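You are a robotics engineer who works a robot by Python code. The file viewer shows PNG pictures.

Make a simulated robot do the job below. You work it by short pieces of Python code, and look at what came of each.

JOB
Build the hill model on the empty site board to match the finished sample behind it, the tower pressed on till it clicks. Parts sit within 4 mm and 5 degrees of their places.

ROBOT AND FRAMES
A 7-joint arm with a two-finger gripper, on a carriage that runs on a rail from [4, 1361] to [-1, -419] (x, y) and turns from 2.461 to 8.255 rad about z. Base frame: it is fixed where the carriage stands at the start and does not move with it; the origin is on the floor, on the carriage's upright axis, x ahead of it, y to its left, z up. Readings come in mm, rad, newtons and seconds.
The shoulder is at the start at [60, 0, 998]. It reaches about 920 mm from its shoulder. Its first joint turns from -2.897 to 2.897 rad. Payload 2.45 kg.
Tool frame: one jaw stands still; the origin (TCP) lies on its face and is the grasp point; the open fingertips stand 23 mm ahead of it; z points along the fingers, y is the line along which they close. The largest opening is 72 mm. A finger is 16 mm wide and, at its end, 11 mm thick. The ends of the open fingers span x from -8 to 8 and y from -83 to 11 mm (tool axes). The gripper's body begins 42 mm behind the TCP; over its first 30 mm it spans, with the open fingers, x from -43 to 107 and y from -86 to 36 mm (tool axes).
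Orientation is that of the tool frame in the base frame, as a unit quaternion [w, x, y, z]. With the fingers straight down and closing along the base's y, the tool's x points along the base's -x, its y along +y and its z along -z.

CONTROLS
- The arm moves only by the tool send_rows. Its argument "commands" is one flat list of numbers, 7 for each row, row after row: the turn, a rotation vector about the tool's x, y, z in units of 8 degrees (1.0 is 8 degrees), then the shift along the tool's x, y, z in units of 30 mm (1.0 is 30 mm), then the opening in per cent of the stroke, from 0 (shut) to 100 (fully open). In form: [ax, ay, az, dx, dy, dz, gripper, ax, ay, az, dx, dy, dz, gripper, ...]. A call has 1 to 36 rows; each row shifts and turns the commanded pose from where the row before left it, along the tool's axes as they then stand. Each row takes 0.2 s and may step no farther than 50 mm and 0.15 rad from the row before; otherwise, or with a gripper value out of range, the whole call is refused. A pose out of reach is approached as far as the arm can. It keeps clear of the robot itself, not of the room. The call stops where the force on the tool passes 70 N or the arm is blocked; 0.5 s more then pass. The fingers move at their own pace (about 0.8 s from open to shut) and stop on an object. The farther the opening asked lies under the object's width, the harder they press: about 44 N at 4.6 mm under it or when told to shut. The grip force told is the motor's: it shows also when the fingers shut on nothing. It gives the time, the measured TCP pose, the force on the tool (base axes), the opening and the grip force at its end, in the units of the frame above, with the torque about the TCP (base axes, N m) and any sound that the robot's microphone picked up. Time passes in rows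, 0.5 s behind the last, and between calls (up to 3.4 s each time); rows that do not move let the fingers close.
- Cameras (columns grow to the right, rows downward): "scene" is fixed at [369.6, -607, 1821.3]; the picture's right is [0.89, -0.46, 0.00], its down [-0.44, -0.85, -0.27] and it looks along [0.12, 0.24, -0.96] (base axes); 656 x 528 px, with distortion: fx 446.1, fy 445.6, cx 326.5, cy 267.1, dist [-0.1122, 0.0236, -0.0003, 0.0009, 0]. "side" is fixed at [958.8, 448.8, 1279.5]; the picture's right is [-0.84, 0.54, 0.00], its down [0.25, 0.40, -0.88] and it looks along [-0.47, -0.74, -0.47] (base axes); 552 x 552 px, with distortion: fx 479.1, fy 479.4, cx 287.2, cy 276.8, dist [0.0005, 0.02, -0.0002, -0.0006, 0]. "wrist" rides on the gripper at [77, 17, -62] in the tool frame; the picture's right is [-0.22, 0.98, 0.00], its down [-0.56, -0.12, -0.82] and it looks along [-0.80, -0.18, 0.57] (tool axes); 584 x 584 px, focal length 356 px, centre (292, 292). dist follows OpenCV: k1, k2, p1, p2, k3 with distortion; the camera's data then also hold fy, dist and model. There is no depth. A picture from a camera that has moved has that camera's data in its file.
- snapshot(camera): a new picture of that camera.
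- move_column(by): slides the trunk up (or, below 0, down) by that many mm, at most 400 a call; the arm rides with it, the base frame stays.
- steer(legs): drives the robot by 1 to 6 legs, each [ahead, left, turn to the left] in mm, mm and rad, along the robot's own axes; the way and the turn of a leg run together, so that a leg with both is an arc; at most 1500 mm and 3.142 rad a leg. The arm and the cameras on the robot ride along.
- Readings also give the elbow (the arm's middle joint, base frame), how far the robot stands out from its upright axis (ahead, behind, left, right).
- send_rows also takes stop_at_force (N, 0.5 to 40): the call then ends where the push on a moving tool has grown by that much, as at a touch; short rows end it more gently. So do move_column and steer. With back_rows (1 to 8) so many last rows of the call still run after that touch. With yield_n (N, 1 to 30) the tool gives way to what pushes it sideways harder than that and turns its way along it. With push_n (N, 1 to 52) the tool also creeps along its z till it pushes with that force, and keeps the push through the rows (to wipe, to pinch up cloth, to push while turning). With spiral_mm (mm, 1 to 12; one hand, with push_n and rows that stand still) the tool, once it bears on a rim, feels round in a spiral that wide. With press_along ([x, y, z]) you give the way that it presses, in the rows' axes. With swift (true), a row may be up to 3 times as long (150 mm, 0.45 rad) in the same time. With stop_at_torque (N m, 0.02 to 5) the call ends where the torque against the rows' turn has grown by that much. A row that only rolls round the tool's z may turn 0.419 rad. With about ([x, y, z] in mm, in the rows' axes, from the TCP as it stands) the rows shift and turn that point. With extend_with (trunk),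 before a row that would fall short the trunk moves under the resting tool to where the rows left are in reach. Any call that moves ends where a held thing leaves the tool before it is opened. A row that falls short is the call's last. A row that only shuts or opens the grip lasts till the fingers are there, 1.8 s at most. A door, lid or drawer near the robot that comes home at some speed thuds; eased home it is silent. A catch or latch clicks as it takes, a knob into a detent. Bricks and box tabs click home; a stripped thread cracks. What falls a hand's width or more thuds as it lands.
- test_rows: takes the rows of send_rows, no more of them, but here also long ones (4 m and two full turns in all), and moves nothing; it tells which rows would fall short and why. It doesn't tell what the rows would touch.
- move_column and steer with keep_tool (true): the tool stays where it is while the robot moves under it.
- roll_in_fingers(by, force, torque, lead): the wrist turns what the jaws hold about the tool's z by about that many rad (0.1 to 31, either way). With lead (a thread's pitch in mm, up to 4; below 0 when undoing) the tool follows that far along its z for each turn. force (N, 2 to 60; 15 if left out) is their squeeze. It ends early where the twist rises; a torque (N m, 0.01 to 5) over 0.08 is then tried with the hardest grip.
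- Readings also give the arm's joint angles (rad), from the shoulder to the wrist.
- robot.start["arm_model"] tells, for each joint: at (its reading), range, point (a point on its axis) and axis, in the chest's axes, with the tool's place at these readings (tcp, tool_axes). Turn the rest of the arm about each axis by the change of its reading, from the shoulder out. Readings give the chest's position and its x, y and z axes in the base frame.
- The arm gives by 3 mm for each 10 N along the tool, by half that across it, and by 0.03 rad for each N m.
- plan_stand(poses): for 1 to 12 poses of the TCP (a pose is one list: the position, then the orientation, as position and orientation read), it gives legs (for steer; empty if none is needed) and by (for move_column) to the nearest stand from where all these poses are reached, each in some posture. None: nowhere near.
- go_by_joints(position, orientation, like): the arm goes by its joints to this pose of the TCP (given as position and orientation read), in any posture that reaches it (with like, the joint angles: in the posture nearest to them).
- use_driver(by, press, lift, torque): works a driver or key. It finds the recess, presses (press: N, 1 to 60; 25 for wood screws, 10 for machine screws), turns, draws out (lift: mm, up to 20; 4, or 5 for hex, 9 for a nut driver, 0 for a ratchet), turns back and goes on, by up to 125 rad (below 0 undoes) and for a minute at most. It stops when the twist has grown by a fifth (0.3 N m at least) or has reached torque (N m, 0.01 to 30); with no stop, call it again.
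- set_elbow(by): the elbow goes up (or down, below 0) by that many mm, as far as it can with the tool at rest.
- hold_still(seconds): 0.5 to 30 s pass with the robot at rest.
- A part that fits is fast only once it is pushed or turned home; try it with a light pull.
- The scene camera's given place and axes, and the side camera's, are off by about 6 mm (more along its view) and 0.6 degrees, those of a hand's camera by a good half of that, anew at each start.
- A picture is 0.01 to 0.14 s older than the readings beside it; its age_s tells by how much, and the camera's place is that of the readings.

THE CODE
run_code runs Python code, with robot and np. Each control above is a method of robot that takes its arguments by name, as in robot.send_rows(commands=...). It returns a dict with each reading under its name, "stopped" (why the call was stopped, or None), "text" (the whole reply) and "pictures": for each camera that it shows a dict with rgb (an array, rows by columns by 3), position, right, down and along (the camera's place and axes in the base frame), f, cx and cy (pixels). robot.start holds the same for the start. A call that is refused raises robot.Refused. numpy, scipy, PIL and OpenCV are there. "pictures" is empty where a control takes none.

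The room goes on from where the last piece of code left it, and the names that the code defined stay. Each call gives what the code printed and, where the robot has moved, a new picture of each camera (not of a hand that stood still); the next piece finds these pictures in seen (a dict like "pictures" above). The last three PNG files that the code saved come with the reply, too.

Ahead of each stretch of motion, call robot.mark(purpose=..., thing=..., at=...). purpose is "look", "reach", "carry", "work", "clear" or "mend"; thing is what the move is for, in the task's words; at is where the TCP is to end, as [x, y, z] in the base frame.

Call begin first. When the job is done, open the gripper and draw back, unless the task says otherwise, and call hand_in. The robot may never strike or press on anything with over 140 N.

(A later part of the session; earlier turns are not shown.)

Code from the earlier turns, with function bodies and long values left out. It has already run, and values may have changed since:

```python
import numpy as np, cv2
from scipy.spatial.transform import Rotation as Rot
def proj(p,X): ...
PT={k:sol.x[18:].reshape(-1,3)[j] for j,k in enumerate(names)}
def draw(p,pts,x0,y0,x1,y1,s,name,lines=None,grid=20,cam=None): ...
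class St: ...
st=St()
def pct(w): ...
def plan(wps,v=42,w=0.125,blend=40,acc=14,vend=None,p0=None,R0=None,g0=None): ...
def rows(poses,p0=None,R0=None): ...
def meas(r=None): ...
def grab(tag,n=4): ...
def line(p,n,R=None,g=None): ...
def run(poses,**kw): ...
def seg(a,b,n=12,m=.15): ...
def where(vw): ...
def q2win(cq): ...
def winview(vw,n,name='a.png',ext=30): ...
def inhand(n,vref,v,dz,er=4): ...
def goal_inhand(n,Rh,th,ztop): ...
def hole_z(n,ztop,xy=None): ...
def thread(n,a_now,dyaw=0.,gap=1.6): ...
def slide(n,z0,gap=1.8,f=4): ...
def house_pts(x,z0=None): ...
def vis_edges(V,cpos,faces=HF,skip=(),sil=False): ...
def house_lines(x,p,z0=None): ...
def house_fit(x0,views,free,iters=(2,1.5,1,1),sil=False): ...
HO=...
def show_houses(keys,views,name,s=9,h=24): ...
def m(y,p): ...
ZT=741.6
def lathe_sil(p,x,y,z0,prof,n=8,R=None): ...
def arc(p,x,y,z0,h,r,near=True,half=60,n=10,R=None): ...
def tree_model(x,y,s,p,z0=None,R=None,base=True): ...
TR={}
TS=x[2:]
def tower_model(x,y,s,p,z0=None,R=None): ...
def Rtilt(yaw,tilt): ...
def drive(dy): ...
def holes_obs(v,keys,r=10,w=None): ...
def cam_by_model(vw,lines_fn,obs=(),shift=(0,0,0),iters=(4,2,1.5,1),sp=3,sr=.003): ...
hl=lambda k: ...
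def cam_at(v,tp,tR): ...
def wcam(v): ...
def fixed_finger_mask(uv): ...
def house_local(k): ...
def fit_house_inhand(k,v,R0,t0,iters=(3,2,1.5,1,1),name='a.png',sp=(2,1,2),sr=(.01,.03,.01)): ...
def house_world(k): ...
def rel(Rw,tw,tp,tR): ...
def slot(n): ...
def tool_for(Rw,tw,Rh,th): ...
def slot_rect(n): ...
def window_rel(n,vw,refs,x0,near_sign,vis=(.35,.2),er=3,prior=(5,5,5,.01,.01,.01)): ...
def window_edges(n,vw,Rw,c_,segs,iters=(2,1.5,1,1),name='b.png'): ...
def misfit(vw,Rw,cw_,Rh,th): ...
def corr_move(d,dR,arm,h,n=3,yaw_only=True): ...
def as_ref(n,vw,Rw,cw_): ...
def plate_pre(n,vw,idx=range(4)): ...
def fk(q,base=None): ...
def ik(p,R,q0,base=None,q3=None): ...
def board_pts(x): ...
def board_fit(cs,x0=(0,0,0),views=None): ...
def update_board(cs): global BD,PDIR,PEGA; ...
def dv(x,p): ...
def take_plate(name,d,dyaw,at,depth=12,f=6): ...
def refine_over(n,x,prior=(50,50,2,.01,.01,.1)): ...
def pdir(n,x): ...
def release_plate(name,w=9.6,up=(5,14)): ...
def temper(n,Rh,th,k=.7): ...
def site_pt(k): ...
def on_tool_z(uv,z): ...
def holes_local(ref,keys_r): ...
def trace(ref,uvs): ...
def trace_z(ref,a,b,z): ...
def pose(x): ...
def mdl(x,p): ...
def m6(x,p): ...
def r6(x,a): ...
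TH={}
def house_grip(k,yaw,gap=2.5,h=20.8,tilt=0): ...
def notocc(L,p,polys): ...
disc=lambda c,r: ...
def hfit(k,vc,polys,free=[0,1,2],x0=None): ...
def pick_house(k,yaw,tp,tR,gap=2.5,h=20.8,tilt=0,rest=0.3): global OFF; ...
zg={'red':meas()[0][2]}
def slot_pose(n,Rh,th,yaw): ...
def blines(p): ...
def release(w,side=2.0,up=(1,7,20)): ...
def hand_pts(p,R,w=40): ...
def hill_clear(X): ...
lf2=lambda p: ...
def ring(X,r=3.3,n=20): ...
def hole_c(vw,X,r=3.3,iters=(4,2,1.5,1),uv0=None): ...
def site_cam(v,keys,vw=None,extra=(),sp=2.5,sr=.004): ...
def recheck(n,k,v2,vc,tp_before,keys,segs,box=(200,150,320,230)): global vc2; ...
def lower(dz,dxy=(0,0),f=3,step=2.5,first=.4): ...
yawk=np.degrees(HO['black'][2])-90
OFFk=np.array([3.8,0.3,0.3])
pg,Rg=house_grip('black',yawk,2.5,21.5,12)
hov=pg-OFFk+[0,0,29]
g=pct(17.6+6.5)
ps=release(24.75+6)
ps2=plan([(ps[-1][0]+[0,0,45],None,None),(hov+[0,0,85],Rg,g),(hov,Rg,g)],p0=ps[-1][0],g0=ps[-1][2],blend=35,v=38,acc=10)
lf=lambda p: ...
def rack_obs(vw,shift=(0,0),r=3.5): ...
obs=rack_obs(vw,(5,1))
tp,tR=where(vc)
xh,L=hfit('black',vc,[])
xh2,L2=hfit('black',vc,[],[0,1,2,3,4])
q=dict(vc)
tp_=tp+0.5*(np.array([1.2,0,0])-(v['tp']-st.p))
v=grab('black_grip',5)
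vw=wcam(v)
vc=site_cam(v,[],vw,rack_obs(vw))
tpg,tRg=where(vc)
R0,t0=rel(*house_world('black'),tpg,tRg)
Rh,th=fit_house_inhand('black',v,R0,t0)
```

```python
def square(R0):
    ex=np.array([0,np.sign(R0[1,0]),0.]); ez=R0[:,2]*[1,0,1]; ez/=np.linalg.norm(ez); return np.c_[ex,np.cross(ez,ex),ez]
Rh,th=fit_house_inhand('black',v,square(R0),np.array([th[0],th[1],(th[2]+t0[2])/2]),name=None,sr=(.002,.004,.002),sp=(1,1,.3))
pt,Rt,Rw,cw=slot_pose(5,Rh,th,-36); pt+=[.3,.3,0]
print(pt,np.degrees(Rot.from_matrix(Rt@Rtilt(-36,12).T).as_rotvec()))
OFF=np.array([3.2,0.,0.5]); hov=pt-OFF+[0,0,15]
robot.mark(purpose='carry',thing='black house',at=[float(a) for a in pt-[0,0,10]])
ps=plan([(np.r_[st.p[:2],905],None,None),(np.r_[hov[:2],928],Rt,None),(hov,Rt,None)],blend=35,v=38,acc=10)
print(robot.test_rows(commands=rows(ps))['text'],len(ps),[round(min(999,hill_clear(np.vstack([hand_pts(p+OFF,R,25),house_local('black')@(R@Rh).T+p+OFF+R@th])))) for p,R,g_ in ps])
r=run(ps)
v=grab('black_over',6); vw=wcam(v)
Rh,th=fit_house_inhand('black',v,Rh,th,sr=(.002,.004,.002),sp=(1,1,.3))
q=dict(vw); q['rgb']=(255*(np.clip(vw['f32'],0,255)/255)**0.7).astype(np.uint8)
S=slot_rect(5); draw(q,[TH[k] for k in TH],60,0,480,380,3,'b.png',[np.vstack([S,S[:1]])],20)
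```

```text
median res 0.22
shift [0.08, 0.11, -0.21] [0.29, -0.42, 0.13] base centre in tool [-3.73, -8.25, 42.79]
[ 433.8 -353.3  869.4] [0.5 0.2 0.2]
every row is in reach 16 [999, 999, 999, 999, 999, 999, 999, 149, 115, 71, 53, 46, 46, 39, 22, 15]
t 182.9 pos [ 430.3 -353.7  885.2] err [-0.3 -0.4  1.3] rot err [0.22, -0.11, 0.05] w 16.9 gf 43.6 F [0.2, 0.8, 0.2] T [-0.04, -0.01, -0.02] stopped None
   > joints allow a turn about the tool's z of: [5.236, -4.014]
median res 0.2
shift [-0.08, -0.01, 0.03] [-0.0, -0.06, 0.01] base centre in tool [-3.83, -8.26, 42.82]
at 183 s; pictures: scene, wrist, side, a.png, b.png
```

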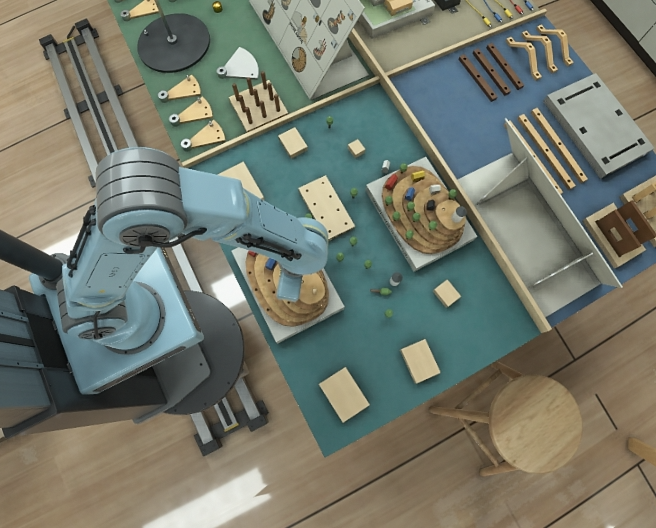

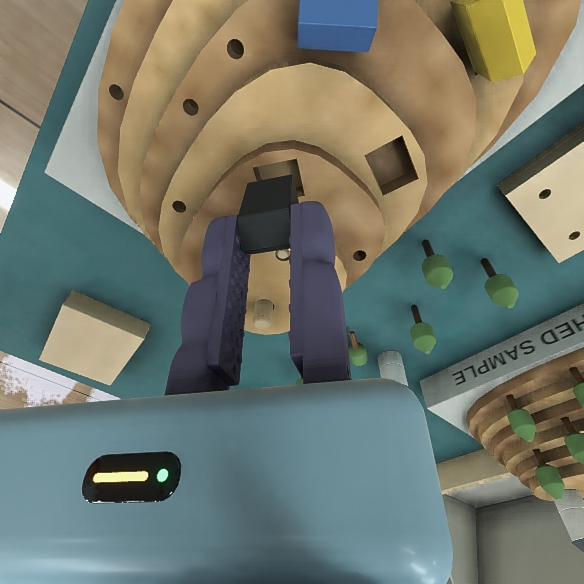

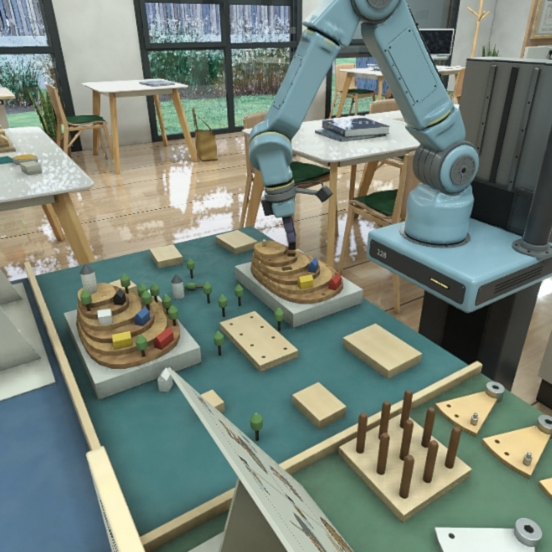

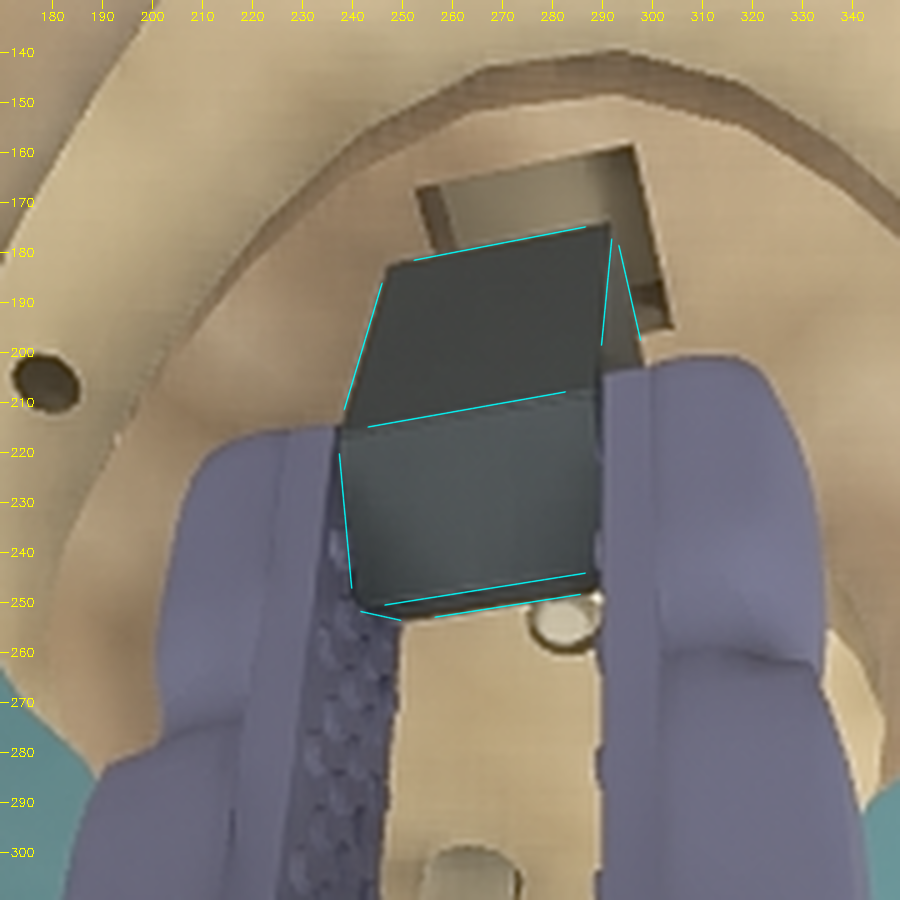

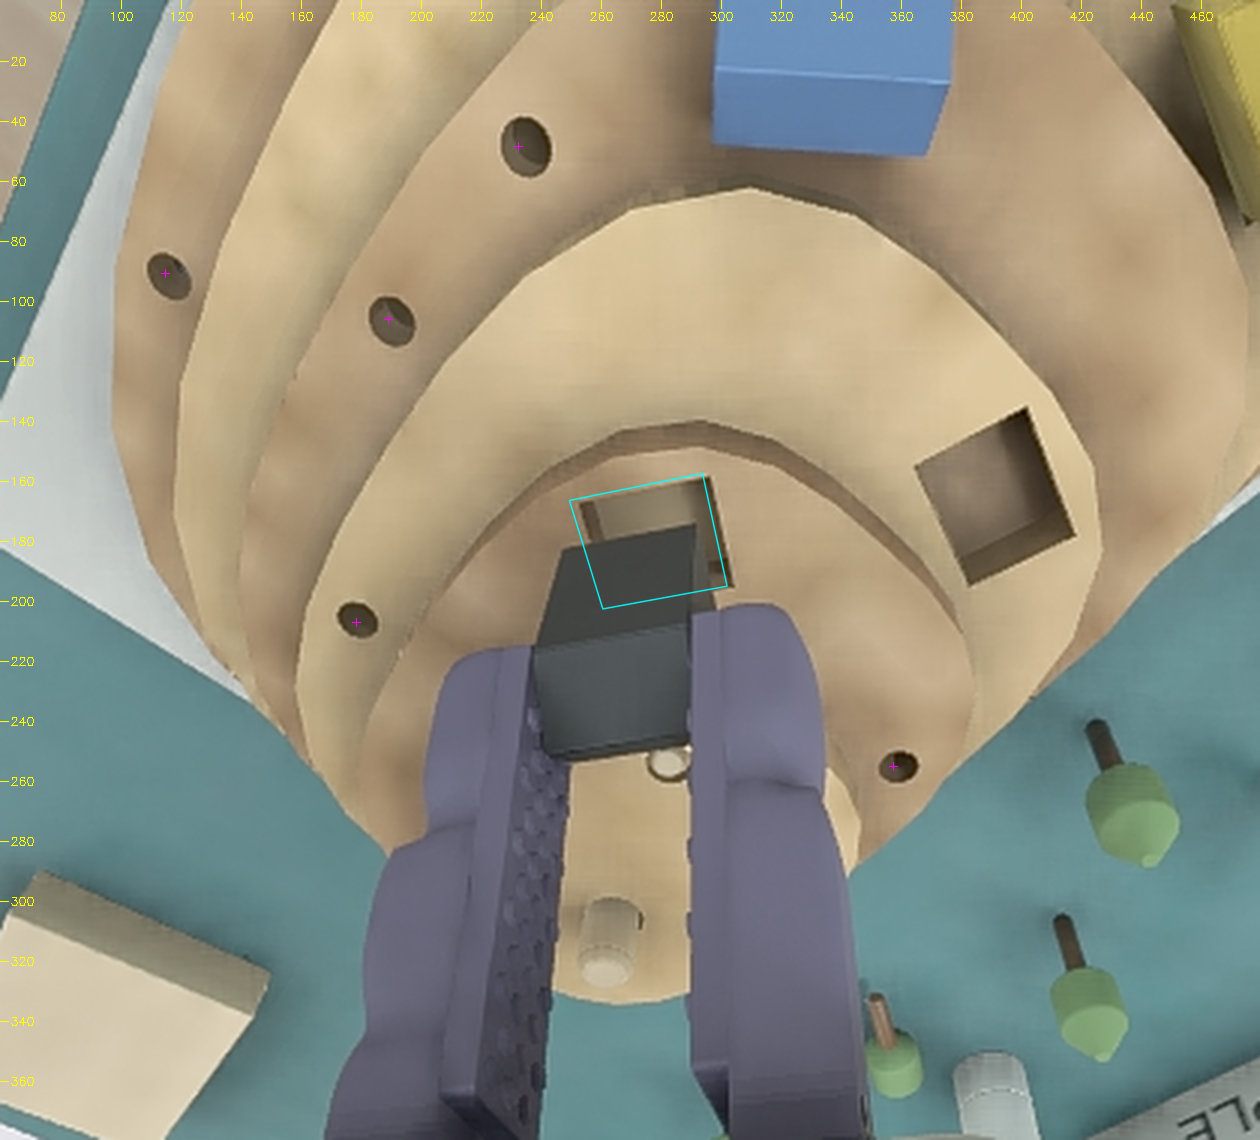

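```python
keys=['P1t4','P3t1','P3t2','P4t1','P5t1']
vc=site_cam(v,keys)
tp,tR=where(vc); zb=(tp+tR@th)[2]; print('reading',v['tp'],'base z by reading',v['tp'][2]-(zg['black']-ZT),'by camera',zb)
Rs,cs=slot(5)
Rw2,cw2=window_edges(5,vc,Rs,cs,[((-1,1),(1,1)),((1,1),(1,-1)),((-1,1),(-1,0.3))],name=None)
Rw2m=Rw2 if (Rw2[:,0]@Rw[:,0])>0 else Rw2@np.diag([-1,-1,1.])
d,dR,arm=misfit(vc,Rw2m,cw2,Rh,th)
a_,b_=window_edges(4,vc,*slot(4),[((-1,1),(1,1)),((1,1),(1,-1)),((1,-1),(-1,-1)),((-1,-1),(-1,1))],iters=(3,2,1.5,1),name=None); print(b_,np.degrees(np.arctan2(a_[1,0],a_[0,0]))); W4=(a_,b_)
assert np.abs(d[:2]).max()<3 and abs(np.degrees(Rot.from_matrix(dR).as_rotvec()[2]))<1.5
e=v['tp']-st.p
p=st.p+np.r_[d[:2]+0.5*(e[:2]-[.6,-.5]),d[2]+e[2]+2.4]
Rn=Rot.from_euler('z',.6*Rot.from_matrix(dR).as_rotvec()[2]).as_matrix()@st.R
tp_before=v['tp'].copy()
r=run(line(p,3,Rn),stop_at_force=3)
v2=grab('black_over2',6)
d=recheck(5,'black',v2,vc,tp_before,keys,None,(215,145,335,225))
```

```text
P1t4 [ 0.7 -0. ] 3.32; P3t1 [0.8 0.6] 3.29; P3t2 [0.6 0.1] 3.31; P4t1 [0.1 0.5] 3.26; P5t1 [0.8 0.5] 3.25; 
reg [-0.6 -0.7 -0. ] [0.12, 0.01, -0.06] res [-0.0, -0.4, -0.8, 0.1, 0.3, -0.4, 0.9, 1.3, -0.2, 0.1]
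TCP seen [ 432.7 -353.4  884.8] minus cmd [ 2.1 -0.1  0.9] rot [0.24, -0.05, -0.04]
reading [ 430.3 -353.7  885.2] base z by reading 842.0000000000001 by camera 842.0616013479813
median res 0.09
edge correction [0.33, -0.23] -0.3
slot minus house base [1.12, -0.15, -15.32] in slot axes [0.54, -0.99, -15.32] turn [-0.2, 0.1, -0.25]
median res 0.08
edge correction [-0.18, 0.22] -0.04
[ 459.3 -321.8  816.7] -17.480842704581676
t 183.9 pos [ 429.8 -352.6  873.1] err [-1.5  0.8  0.8] rot err [0.14, -0.33, 0.08] w 16.9 gf 43.8 F [0.1, 0.6, 0.3] T [0.0, -0.01, -0.02] stopped None
   > joints allow a turn about the tool's z of: [5.236, -4.014]
P1t4 [-0.9 -0.2] 3.3; P3t1 [-0.7  0.3] 3.3; P3t2 [-0.9 -0.2] 3.3; P4t1 [-1.6  0.3] 3.28; P5t1 [-0.8  0.2] 3.25; 
reg [ 0.9 -0.1 -0.1] [0.02, -0.02, -0.01] res [-0.0, -0.5, -0.8, 0.1, 0.4, -0.4, 1.0, 1.3, -0.2, 0.1]
TCP seen [ 433.  -352.4  872.5] minus cmd [1.8 0.9 0.2] rot [0.25, -0.06, 0.1]
base z by reading 829.9000000000001 by camera 829.8138638072371
slot minus house base [0.73, -1.14, -3.07] in slot axes [-0.49, -1.26, -3.07] turn [-0.22, 0.11, -0.25]
in tool axes [-1.3 -0.5  0. ]
at 184 s; pictures: scene, wrist, side, b.png
```

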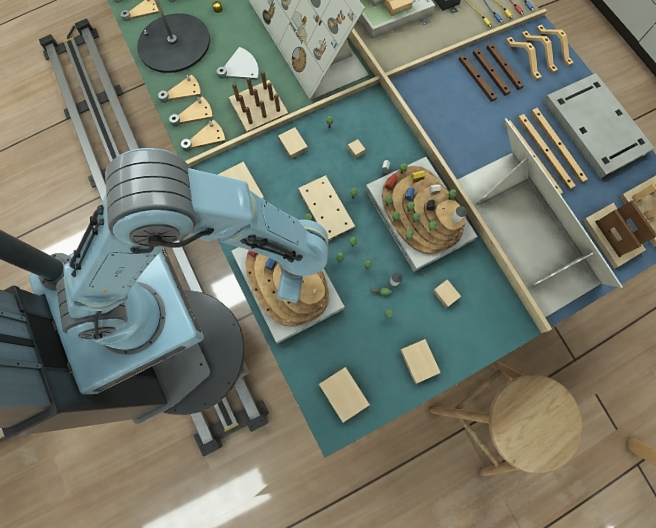

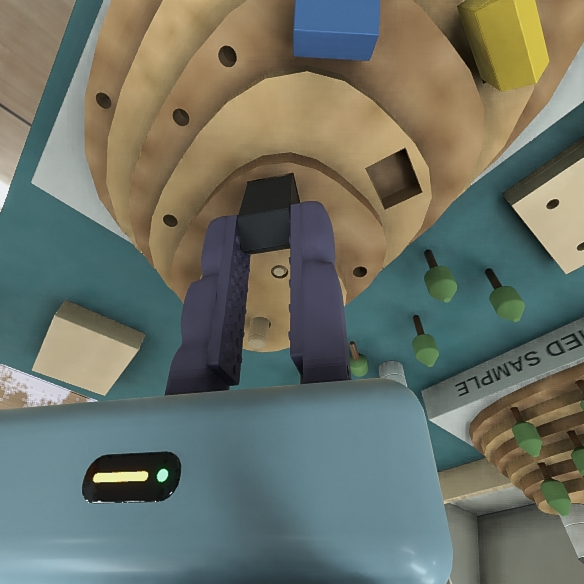

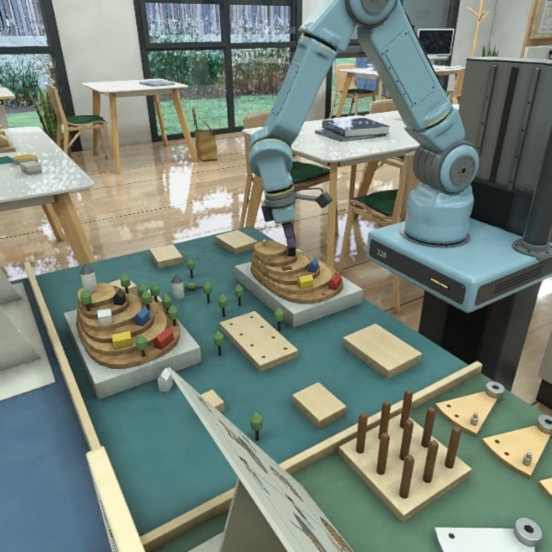

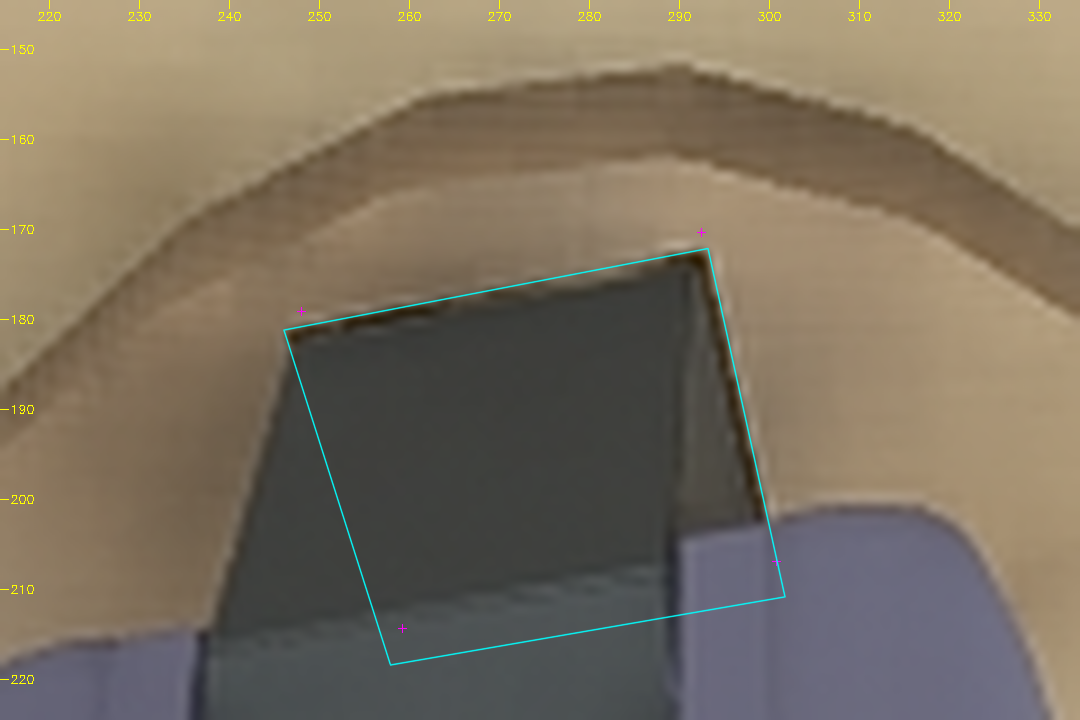

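```python
r=lower(13.5,(-1.15,-0.4),step=2.2)
print('base z by reading',meas()[0][2]-(zg['black']-ZT))
```

```text
t 185.2 pos [ 431.7 -355.6  870.1] err [-0.3 -1.2  0. ] rot err [0.14, -0.33, 0.08] w 16.9 gf 43.5 F [0.2, -0.4, 0.0] T [0.0, 0.01, -0.03] stopped stopped in row 4: the force on the tool changed by as much as was asked; the commanded pose now lies on the row's line, as far along as the tool got
   > joints allow a turn about the tool's z of: [5.236, -4.014]
   > stopped in row 4: the force on the tool changed by as much as was asked; the commanded pose now lies on the row's line, as far along as the tool got
base z by reading 826.9000000000001
at 185 s; pictures: scene, wrist, side
```

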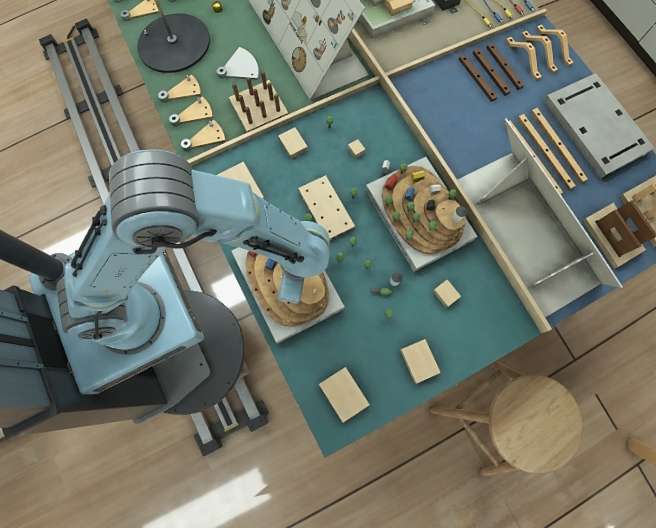

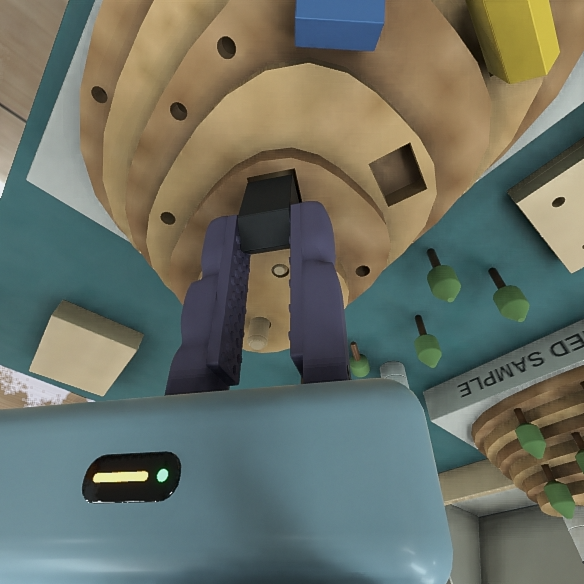

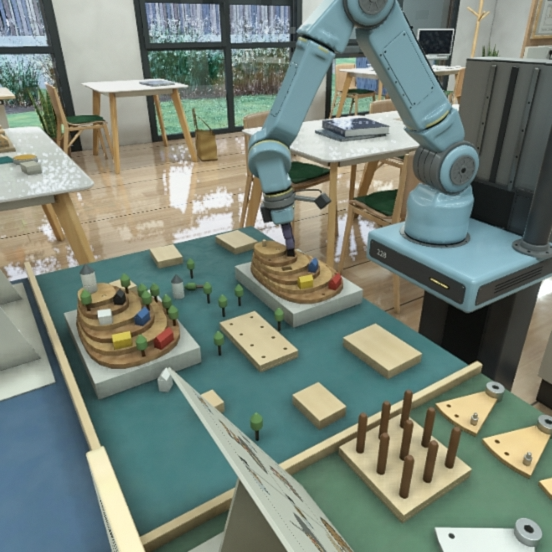

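```python
v3=grab('black_over3',6)
d=recheck(5,'black',v3,vc,tp_before,keys,None,(215,145,335,225))
```

```text
P1t4 [-0.6 -0.5] 3.32; P3t1 [-0.4 -0.1] 3.32; P3t2 [-0.7 -0.6] 3.31; P4t1 [-1.3 -0. ] 3.28; P5t1 [-0.4 -0.2] 3.23; 
reg [ 0.6  0.2 -0.2] [0.02, -0.01, 0.0] res [-0.0, -0.3, -0.8, 0.1, 0.4, -0.3, 1.0, 1.5, -0.2, 0.1]
TCP seen [ 434.7 -355.1  869.4] minus cmd [ 2.7 -0.7 -0.7] rot [0.26, -0.06, 0.11]
base z by reading 826.9000000000001 by camera 826.710848207766
slot minus house base [-0.88, 1.55, 0.03] in slot axes [0.73, 1.63, 0.03] turn [-0.22, 0.1, -0.26]
in tool axes [1.6 0.7 0. ]
at 185 s; pictures: b.png
```

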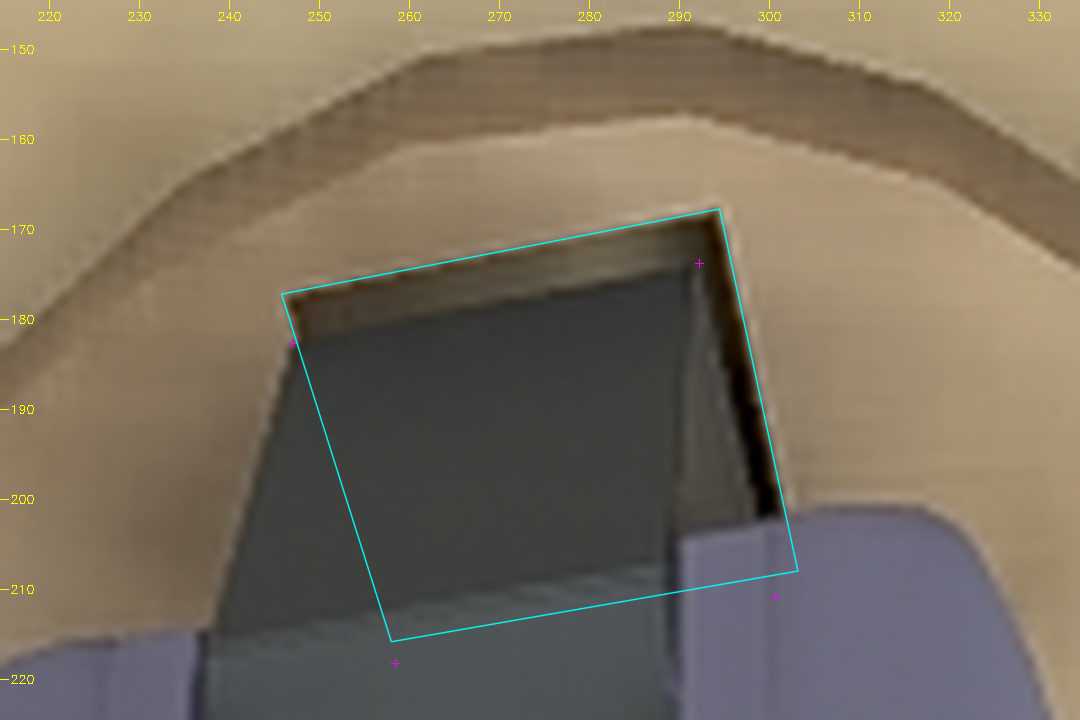

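```python
def lower2(dz,dxy,f=3.5,pre=(0.0,0.3,0.8,1.6),step=2.5):
    ex=st.R[:,0].copy(); ex[2]=0; ex/=np.linalg.norm(ex); ey=st.R[:,1].copy(); ey[2]=0; ey/=np.linalg.norm(ey)
    p=st.p+ex*dxy[0]+ey*dxy[1]; k=int(np.ceil((dz-pre[-1])/step))
    zs=list(pre)+list(np.linspace(pre[-1],dz,k+1)[1:])
    return run([(p-[0,0,z],st.R,st.g) for z in zs],stop_at_force=f)
r=lower2(10.8,(0.8,0.4))
print('base z by reading',meas()[0][2]-(zg['black']-ZT))
v3=grab('black_over4',5)
d=recheck(5,'black',v3,vc,tp_before,keys,None,(215,145,335,225))
```

```text
t 187.7 pos [ 431.9 -354.3  861.1] err [ 0.3 -0.7  0. ] rot err [0.14, -0.33, 0.08] w 16.9 gf 44.0 F [0.0, -0.1, 0.4] T [-0.02, 0.0, -0.01] stopped stopped in row 8: the force on the tool changed by as much as was asked; the commanded pose now lies on the row's line, as far along as the tool got
   > joints allow a turn about the tool's z of: [5.236, -4.014]
   > stopped in row 8: the force on the tool changed by as much as was asked; the commanded pose now lies on the row's line, as far along as the tool got
base z by reading 817.9000000000001
P1t4 [-0.1 -0.7] 3.33; P3t1 [ 0.2 -0.1] 3.33; P3t2 [-0.1 -0.7] 3.34; P4t1 [-0.7 -0.3] 3.3; P5t1 [ 0.6 -0.4] 3.28; 
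reg [ 0.   0.1 -0.7] [0.02, 0.0, 0.0] res [-0.0, -0.3, -0.9, 0.1, 0.4, -0.4, 1.0, 1.5, -0.2, 0.0]
TCP seen [ 434.3 -353.9  860. ] minus cmd [ 2.7 -0.3 -1.1] rot [0.26, -0.05, 0.11]
base z by reading 817.9000000000001 by camera 817.2812394686794
slot minus house base [-0.49, 0.31, 9.46] in slot axes [-0.04, 0.58, 9.46] turn [-0.23, 0.09, -0.25]
in tool axes [ 0.6 -0.   0. ]
at 188 s; pictures: scene, wrist, side, b.png
```

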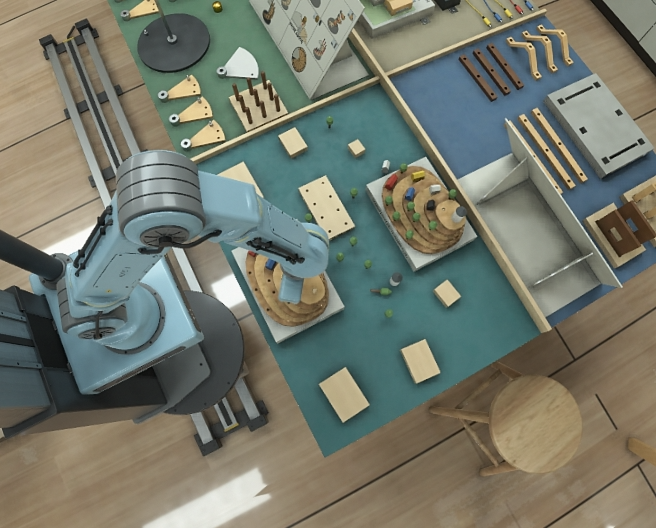

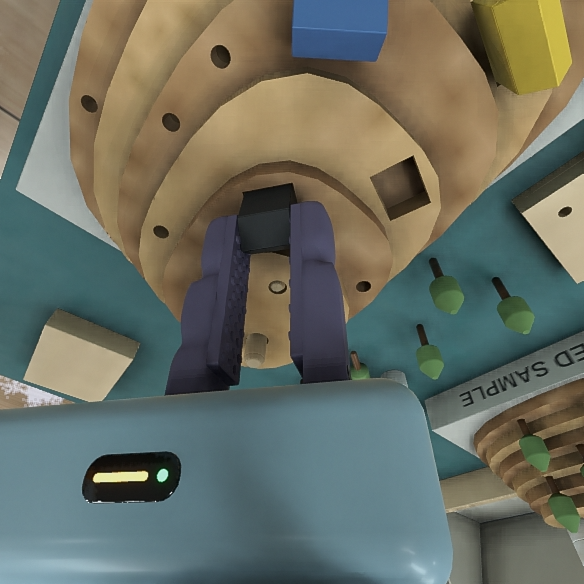

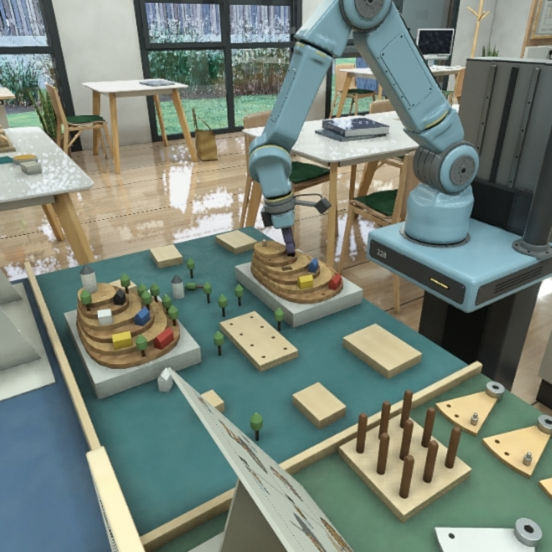

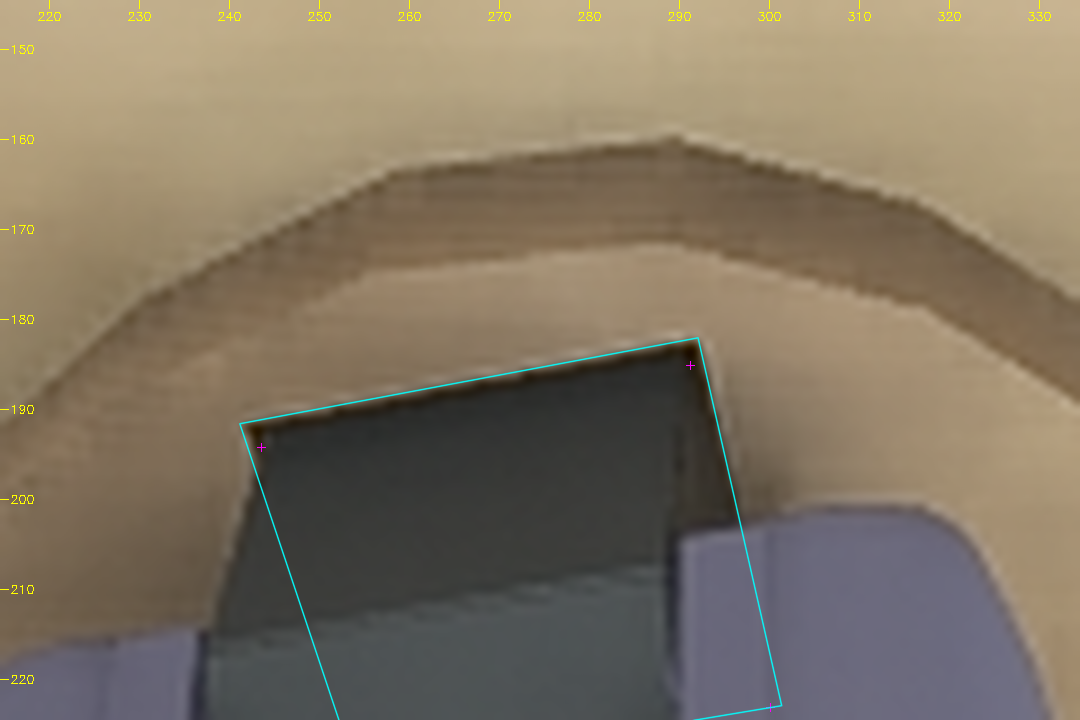

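```python
yaww=np.degrees(HO['white'][2])-90
sh=np.array([60,-271,997.])
for tilt in (-6,-10,-14,-18):
    pg,Rg=house_grip('white',yaww,2.5,21.5,tilt)
    w_=pg-Rg[:,2]*182
    t=robot.test_rows(commands=rows([(st.p+[0,0,60],st.R,40.),(pg+[0,0,110],Rg,40.),(pg+[0,0,29],Rg,40.),(pg,Rg,40.)]))['text']
    print(tilt,pg.round(0),np.linalg.norm(w_-sh).round(0),np.linalg.norm(w_+[0,0,110]-sh).round(0),t)
print([ (j['range']) for j in robot.start['arm_model']['joints']] if 'joints' in robot.start['arm_model'] else robot.start['arm_model'])
```

```text
-6 [ 795. -174.  786.] 730.0 734.0 every row is in reach
-10 [ 794. -173.  786.] 721.0 725.0 every row is in reach
-14 [ 793. -172.  785.] 712.0 716.0 every row is in reach
-18 [ 792. -171.  785.] 704.0 707.0 every row is in reach
{'at': [1.28474, 0.19722, 0.00209, 1.94203, -0.32236, 1.17635, -1.60431], 'range': [[-2.86234, 2.86234], [-1.46608, 2.05949], [-2.56563, 2.56563], [0.03491, 2.56563], [-2.86234, 2.86234], [-2.86234, 2.86234], [-3.00197, 3.00197]], 'point': [[60.0, 0.0, -168.4], [60.0, 0.0, 0.0], [66.7, -22.9, 119.4], [93.1, -112.3, 390.5], [123.8, -215.8, 366.9], [176.7, -393.9, 248.3], [176.7, -393.9, 178.3]], 'axis': [[0.0, 0.0, -1.0], [0.9593, 0.2822, 0.0], [0.0553, -0.1879, 0.9806], [0.9587, 0.2843, 0.0004], [0.2398, -0.8079, -0.5383], [0.8655, -0.029, -0.5001], [0.0001, 0.0, -1.0]], 'slides': [False, False, False, False, False, False, False], 'tcp': [176.7, -393.9, 66.7], 'tool_axes': [[-1.0, 0.0, -0.0001], [0.0, 1.0, 0.0], [0.0001, 0.0, -1.0]]}
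at 188 s; pictures: scene, wrist, side
```

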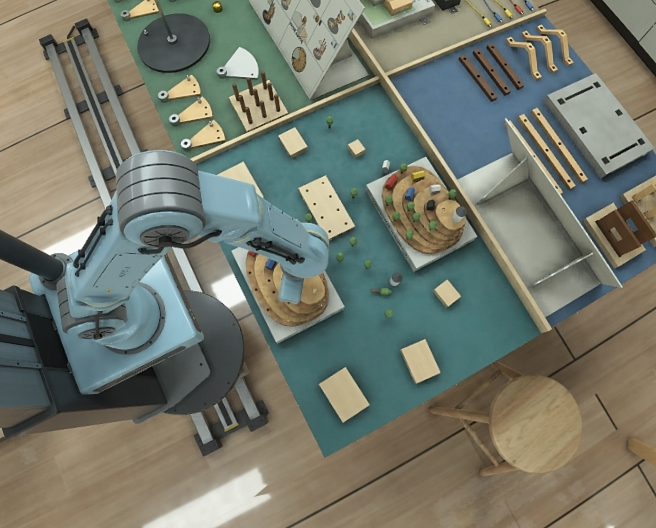

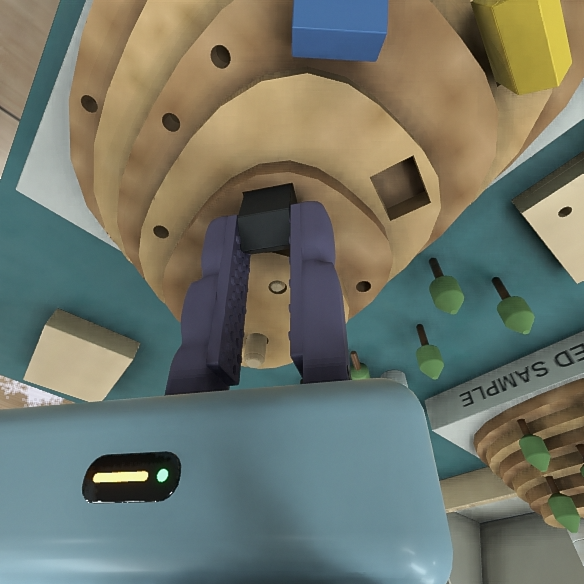

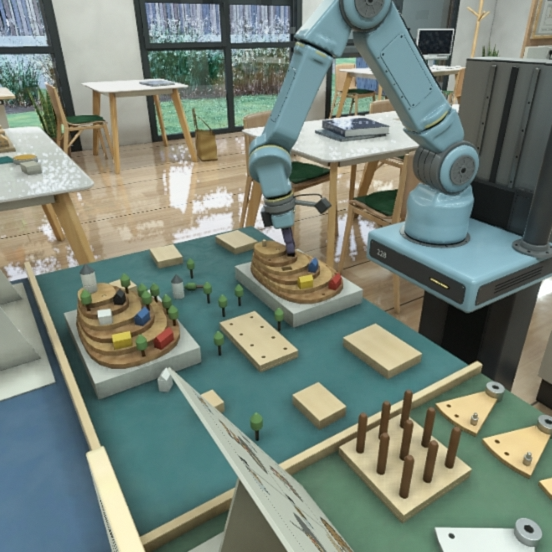

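```python
OFFw=np.array([2.8,1.8,0.0])
pg,Rg=house_grip('white',yaww,2.5,21.8,-12)
hov=pg-OFFw+[0,0,30]; g=pct(20.8+6)
ps=release(17.9+6)
ps2=plan([(ps[-1][0]+[0,0,35],None,None),(hov+[-4,4,75],Rg,g),(hov,Rg,g)],p0=ps[-1][0],g0=ps[-1][2],blend=35,v=38,acc=10)
print(robot.test_rows(commands=rows(ps+ps2))['text'],len(ps2),[round(min(999,hill_clear(hand_pts(p+OFFw,R,25)))) for p,R,g_ in ps2])
robot.mark(purpose='clear',thing='black house',at=[float(a) for a in ps[-1][0]])
r=run(ps)
robot.mark(purpose='reach',thing='white house',at=[float(a) for a in pg])
r=run(ps2); OFF=OFFw.copy()
v=grab('white_hover',5); vw=wcam(v)
lf=lambda p:notocc(hl('white')(p),p,[])+[seg(PT['Sfl'],PT['Sbl'],20,.02)]
print({k:PT[k] for k in ('Sfl','Sfr','Sbl','Sbr')})
draw(vw,[PT[k] for k in ('Sfl','Sbl')],0,0,460,360,2,'a.png',lf(vw),20)
```

```text
every row is in reach 17 [37, 53, 54, 62, 72, 125, 143, 149, 999, 999, 999, 999, 999, 999, 999, 999, 999]
t 189.2 pos [ 434.9 -354.3  881. ] err [ 2.2 -2.3 -0.1] rot err [0.13, -0.32, -0.02] w 24.1 gf 0.0 F [0.5, 0.3, -0.1] T [0.01, 0.0, -0.03] stopped None
   > joints allow a turn about the tool's z of: [5.236, -4.014]
t 193.1 pos [ 789.7 -175.3  817.4] err [-1.  -1.2  1.5] rot err [-0.17, -0.09, -0.0] w 27.0 gf 0.0 F [-0.6, -0.1, -0.5] T [-0.04, 0.03, -0.01] stopped None
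   > joints allow a turn about the tool's z of: [2.793, -3.665]
{'Sfl': array([ 711.2, -214.7,  776.4]), 'Sfr': array([ 710.5, -463.9,  776.5]), 'Sbl': array([ 889.8, -214.7,  776.6]), 'Sbr': array([ 890.4, -464.6,  776.5])}
at 193 s; pictures: scene, wrist, side, a.png
```

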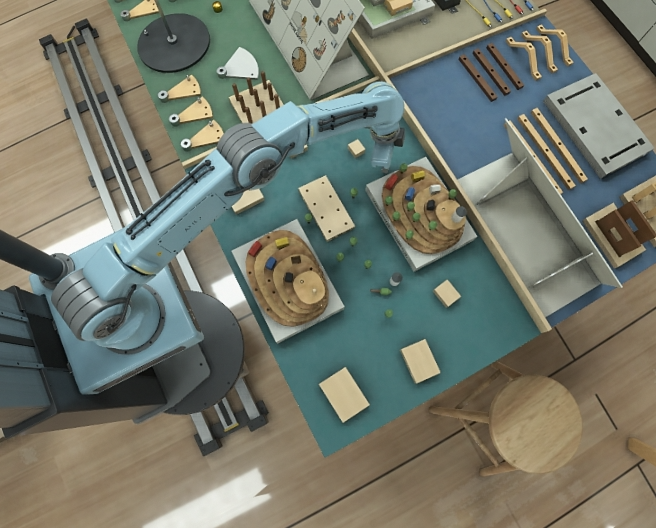

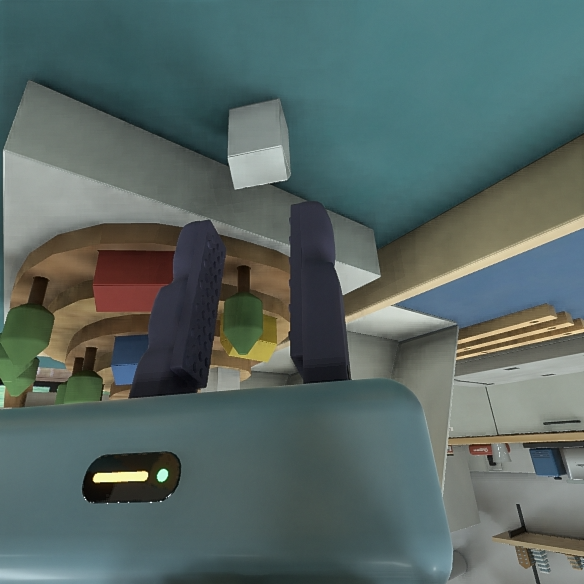

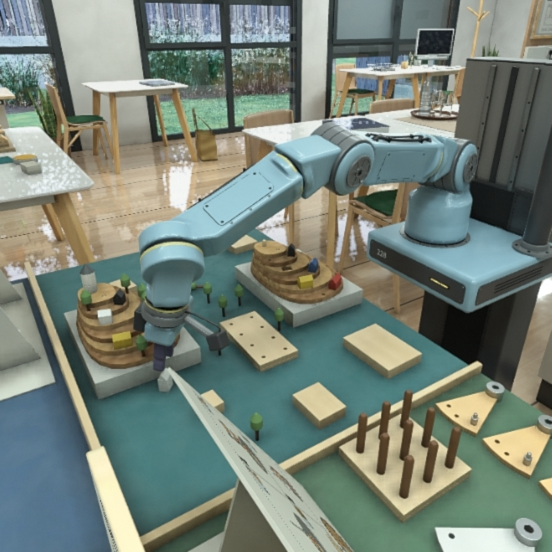

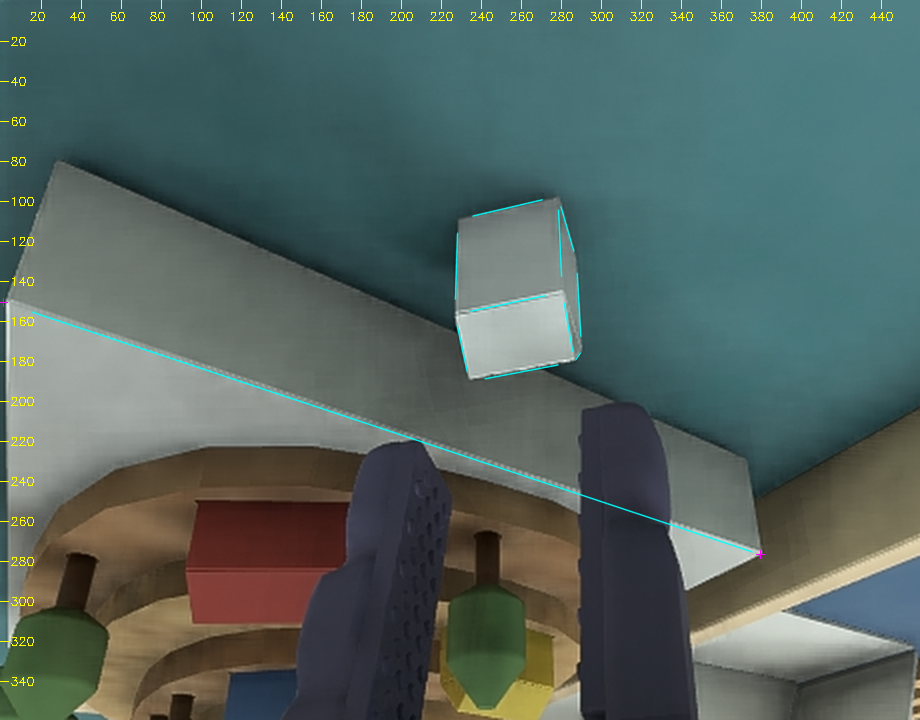

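```python
A,Bq=PT['Sfl'],PT['Sbl']; dn=np.array([0,0,ZT-776.5])
def slines(p): return notocc([seg(A+dn,A+(Bq-A)*.35+dn,14,.05),seg(A,A+dn,8,.1),seg(Bq,Bq+dn,8,.1),seg(A+(Bq-A)*.8+dn,Bq+dn,8,.1)],p,[])
lf=lambda p:notocc(hl('white')(p),p,[])+slines(p)
vc=cam_by_model(vw,lf,iters=(3,2,1.5,1),sp=1.5); tp,tR=where(vc)
xh,L=hfit('white',vc,[],[0,1,2,3])
draw(vc,[],190,80,330,220,7,'a.png',L,10)
pg,Rg=house_grip('white',np.degrees(xh[2])-90,2.5,21.8,-12)
F=np.array([[x,-27-t,z] for x in (-8,8) for t,z in ((11,23),(14,8))])@Rg.T+pg; print(F.round(1))
```

```text
cam shift [ 1.  -2.7  2.5] [1.49, 0.24, -0.32] med res 0.25
TCP seen [ 793.3 -174.8  817. ] minus cmd [ 2.5 -0.8  1.1] rot [1.41, 0.19, -0.32]
median res 0.27
[788.59, -185.0] 48.15 [20.74, 15.9, 24.8, 34.1]
[[ 777.7 -209.   765.1]
 [ 773.4 -209.2  779.7]
 [ 766.  -198.6  761.7]
 [ 761.7 -198.7  776.4]]
at 193 s; pictures: a.png
```

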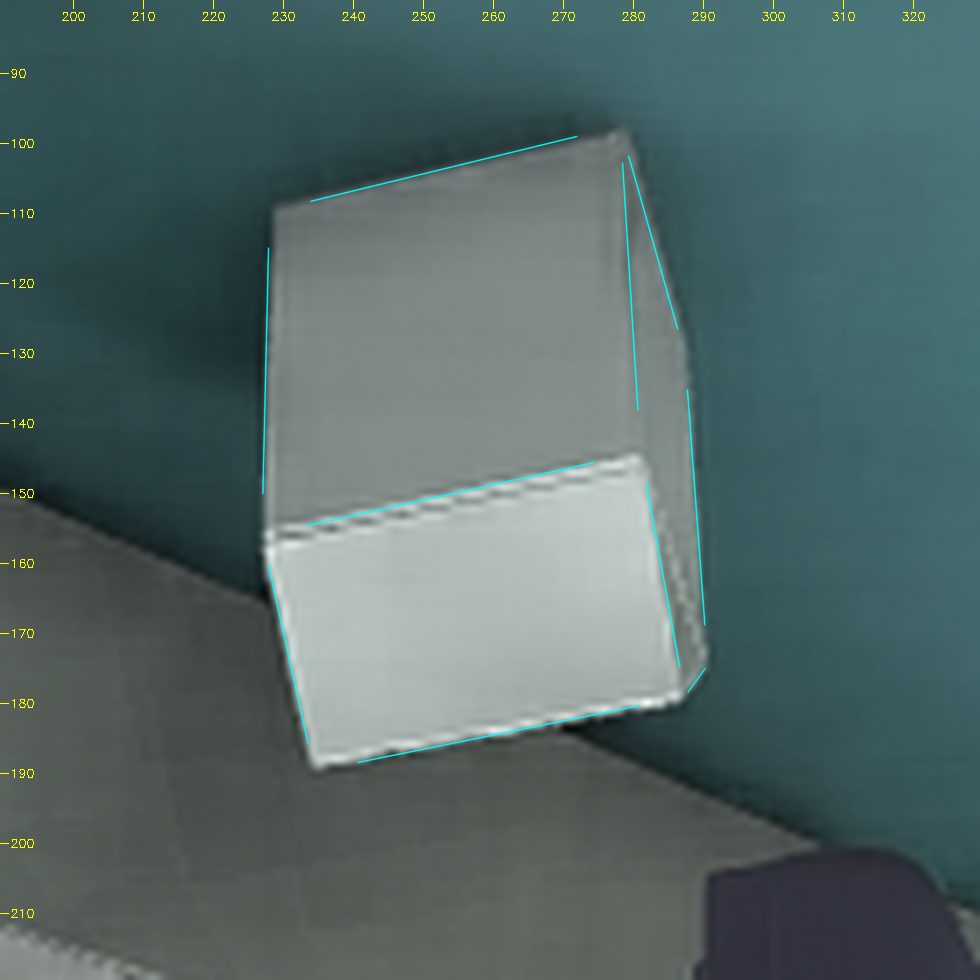

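```python
HO['white'][3]=20.78
vc=cam_by_model(vw,lambda p:notocc(hl('white')(p),p,[]),iters=(3,2,1.5,1),sp=1.0,sr=.0005); tp,tR=where(vc)
xh,L=hfit('white',vc,[],[0,1,2]); HO['white'][:3]=list(xh[:3])
assert np.abs(tp-st.p-OFFw).max()<2.5
tp_=0.65*tp+0.35*(st.p+OFFw)
r=pick_house('white',np.degrees(HO['white'][2])-90,tp_,tR,h=21.8,tilt=-12)
v=grab('white_grip',5); vw=wcam(v); zg['white']=v['tp'][2]
tpg,tRg=where(vw)
R0,t0=rel(*house_world('white'),tpg,tRg); print(t0); t0[1]=-HO['white'][3]/2+.6
Rh,th=fit_house_inhand('white',v,square(R0),t0,sr=(.002,.004,.002),sp=(2,1,.7))
```

```text
cam shift [-0.2  0.4  0.8] [0.01, 0.01, 0.0] med res 0.3
TCP seen [ 792.6 -172.7  817.6] minus cmd [1.9 1.3 1.7] rot [-0.07, -0.04, 0.0]
median res 0.27
[788.64, -185.04] 48.34 [20.78, 15.9, 24.8, 34.1]
t 194.8 pos [ 790.7 -172.9  786.5] err [-0.7  0.8  1.7] rot err [-0.21, -0.11, 0.3] w 27.0 gf 0.1 F [0.0, -0.1, -0.4] T [0.0, 0.04, 0.0] stopped None
   > joints allow a turn about the tool's z of: [2.793, -3.665]
t 196.7 pos [ 790.1 -174.6  784.8] err [0.1 0.8 0. ] rot err [-0.14, -0.03, -0.07] w 20.1 gf 42.7 F [0.3, 0.3, 0.0] T [0.0, 0.03, -0.02] stopped None
   > mean force: [0.09, -0.13, 0.17]
   > joints allow a turn about the tool's z of: [2.793, -3.84]
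TCP seen [ 792.4 -173.6  785.5] minus cmd [2.4 1.8 0.7] rot [-0.07, -0.01, -0.03]
[  4.4 -11.   43.9]
median res 0.23
shift [0.02, 0.16, 0.13] [-0.03, -1.48, -0.11] base centre in tool [3.93, -9.63, 44.18]
at 197 s; pictures: scene, wrist, side, a.png
```

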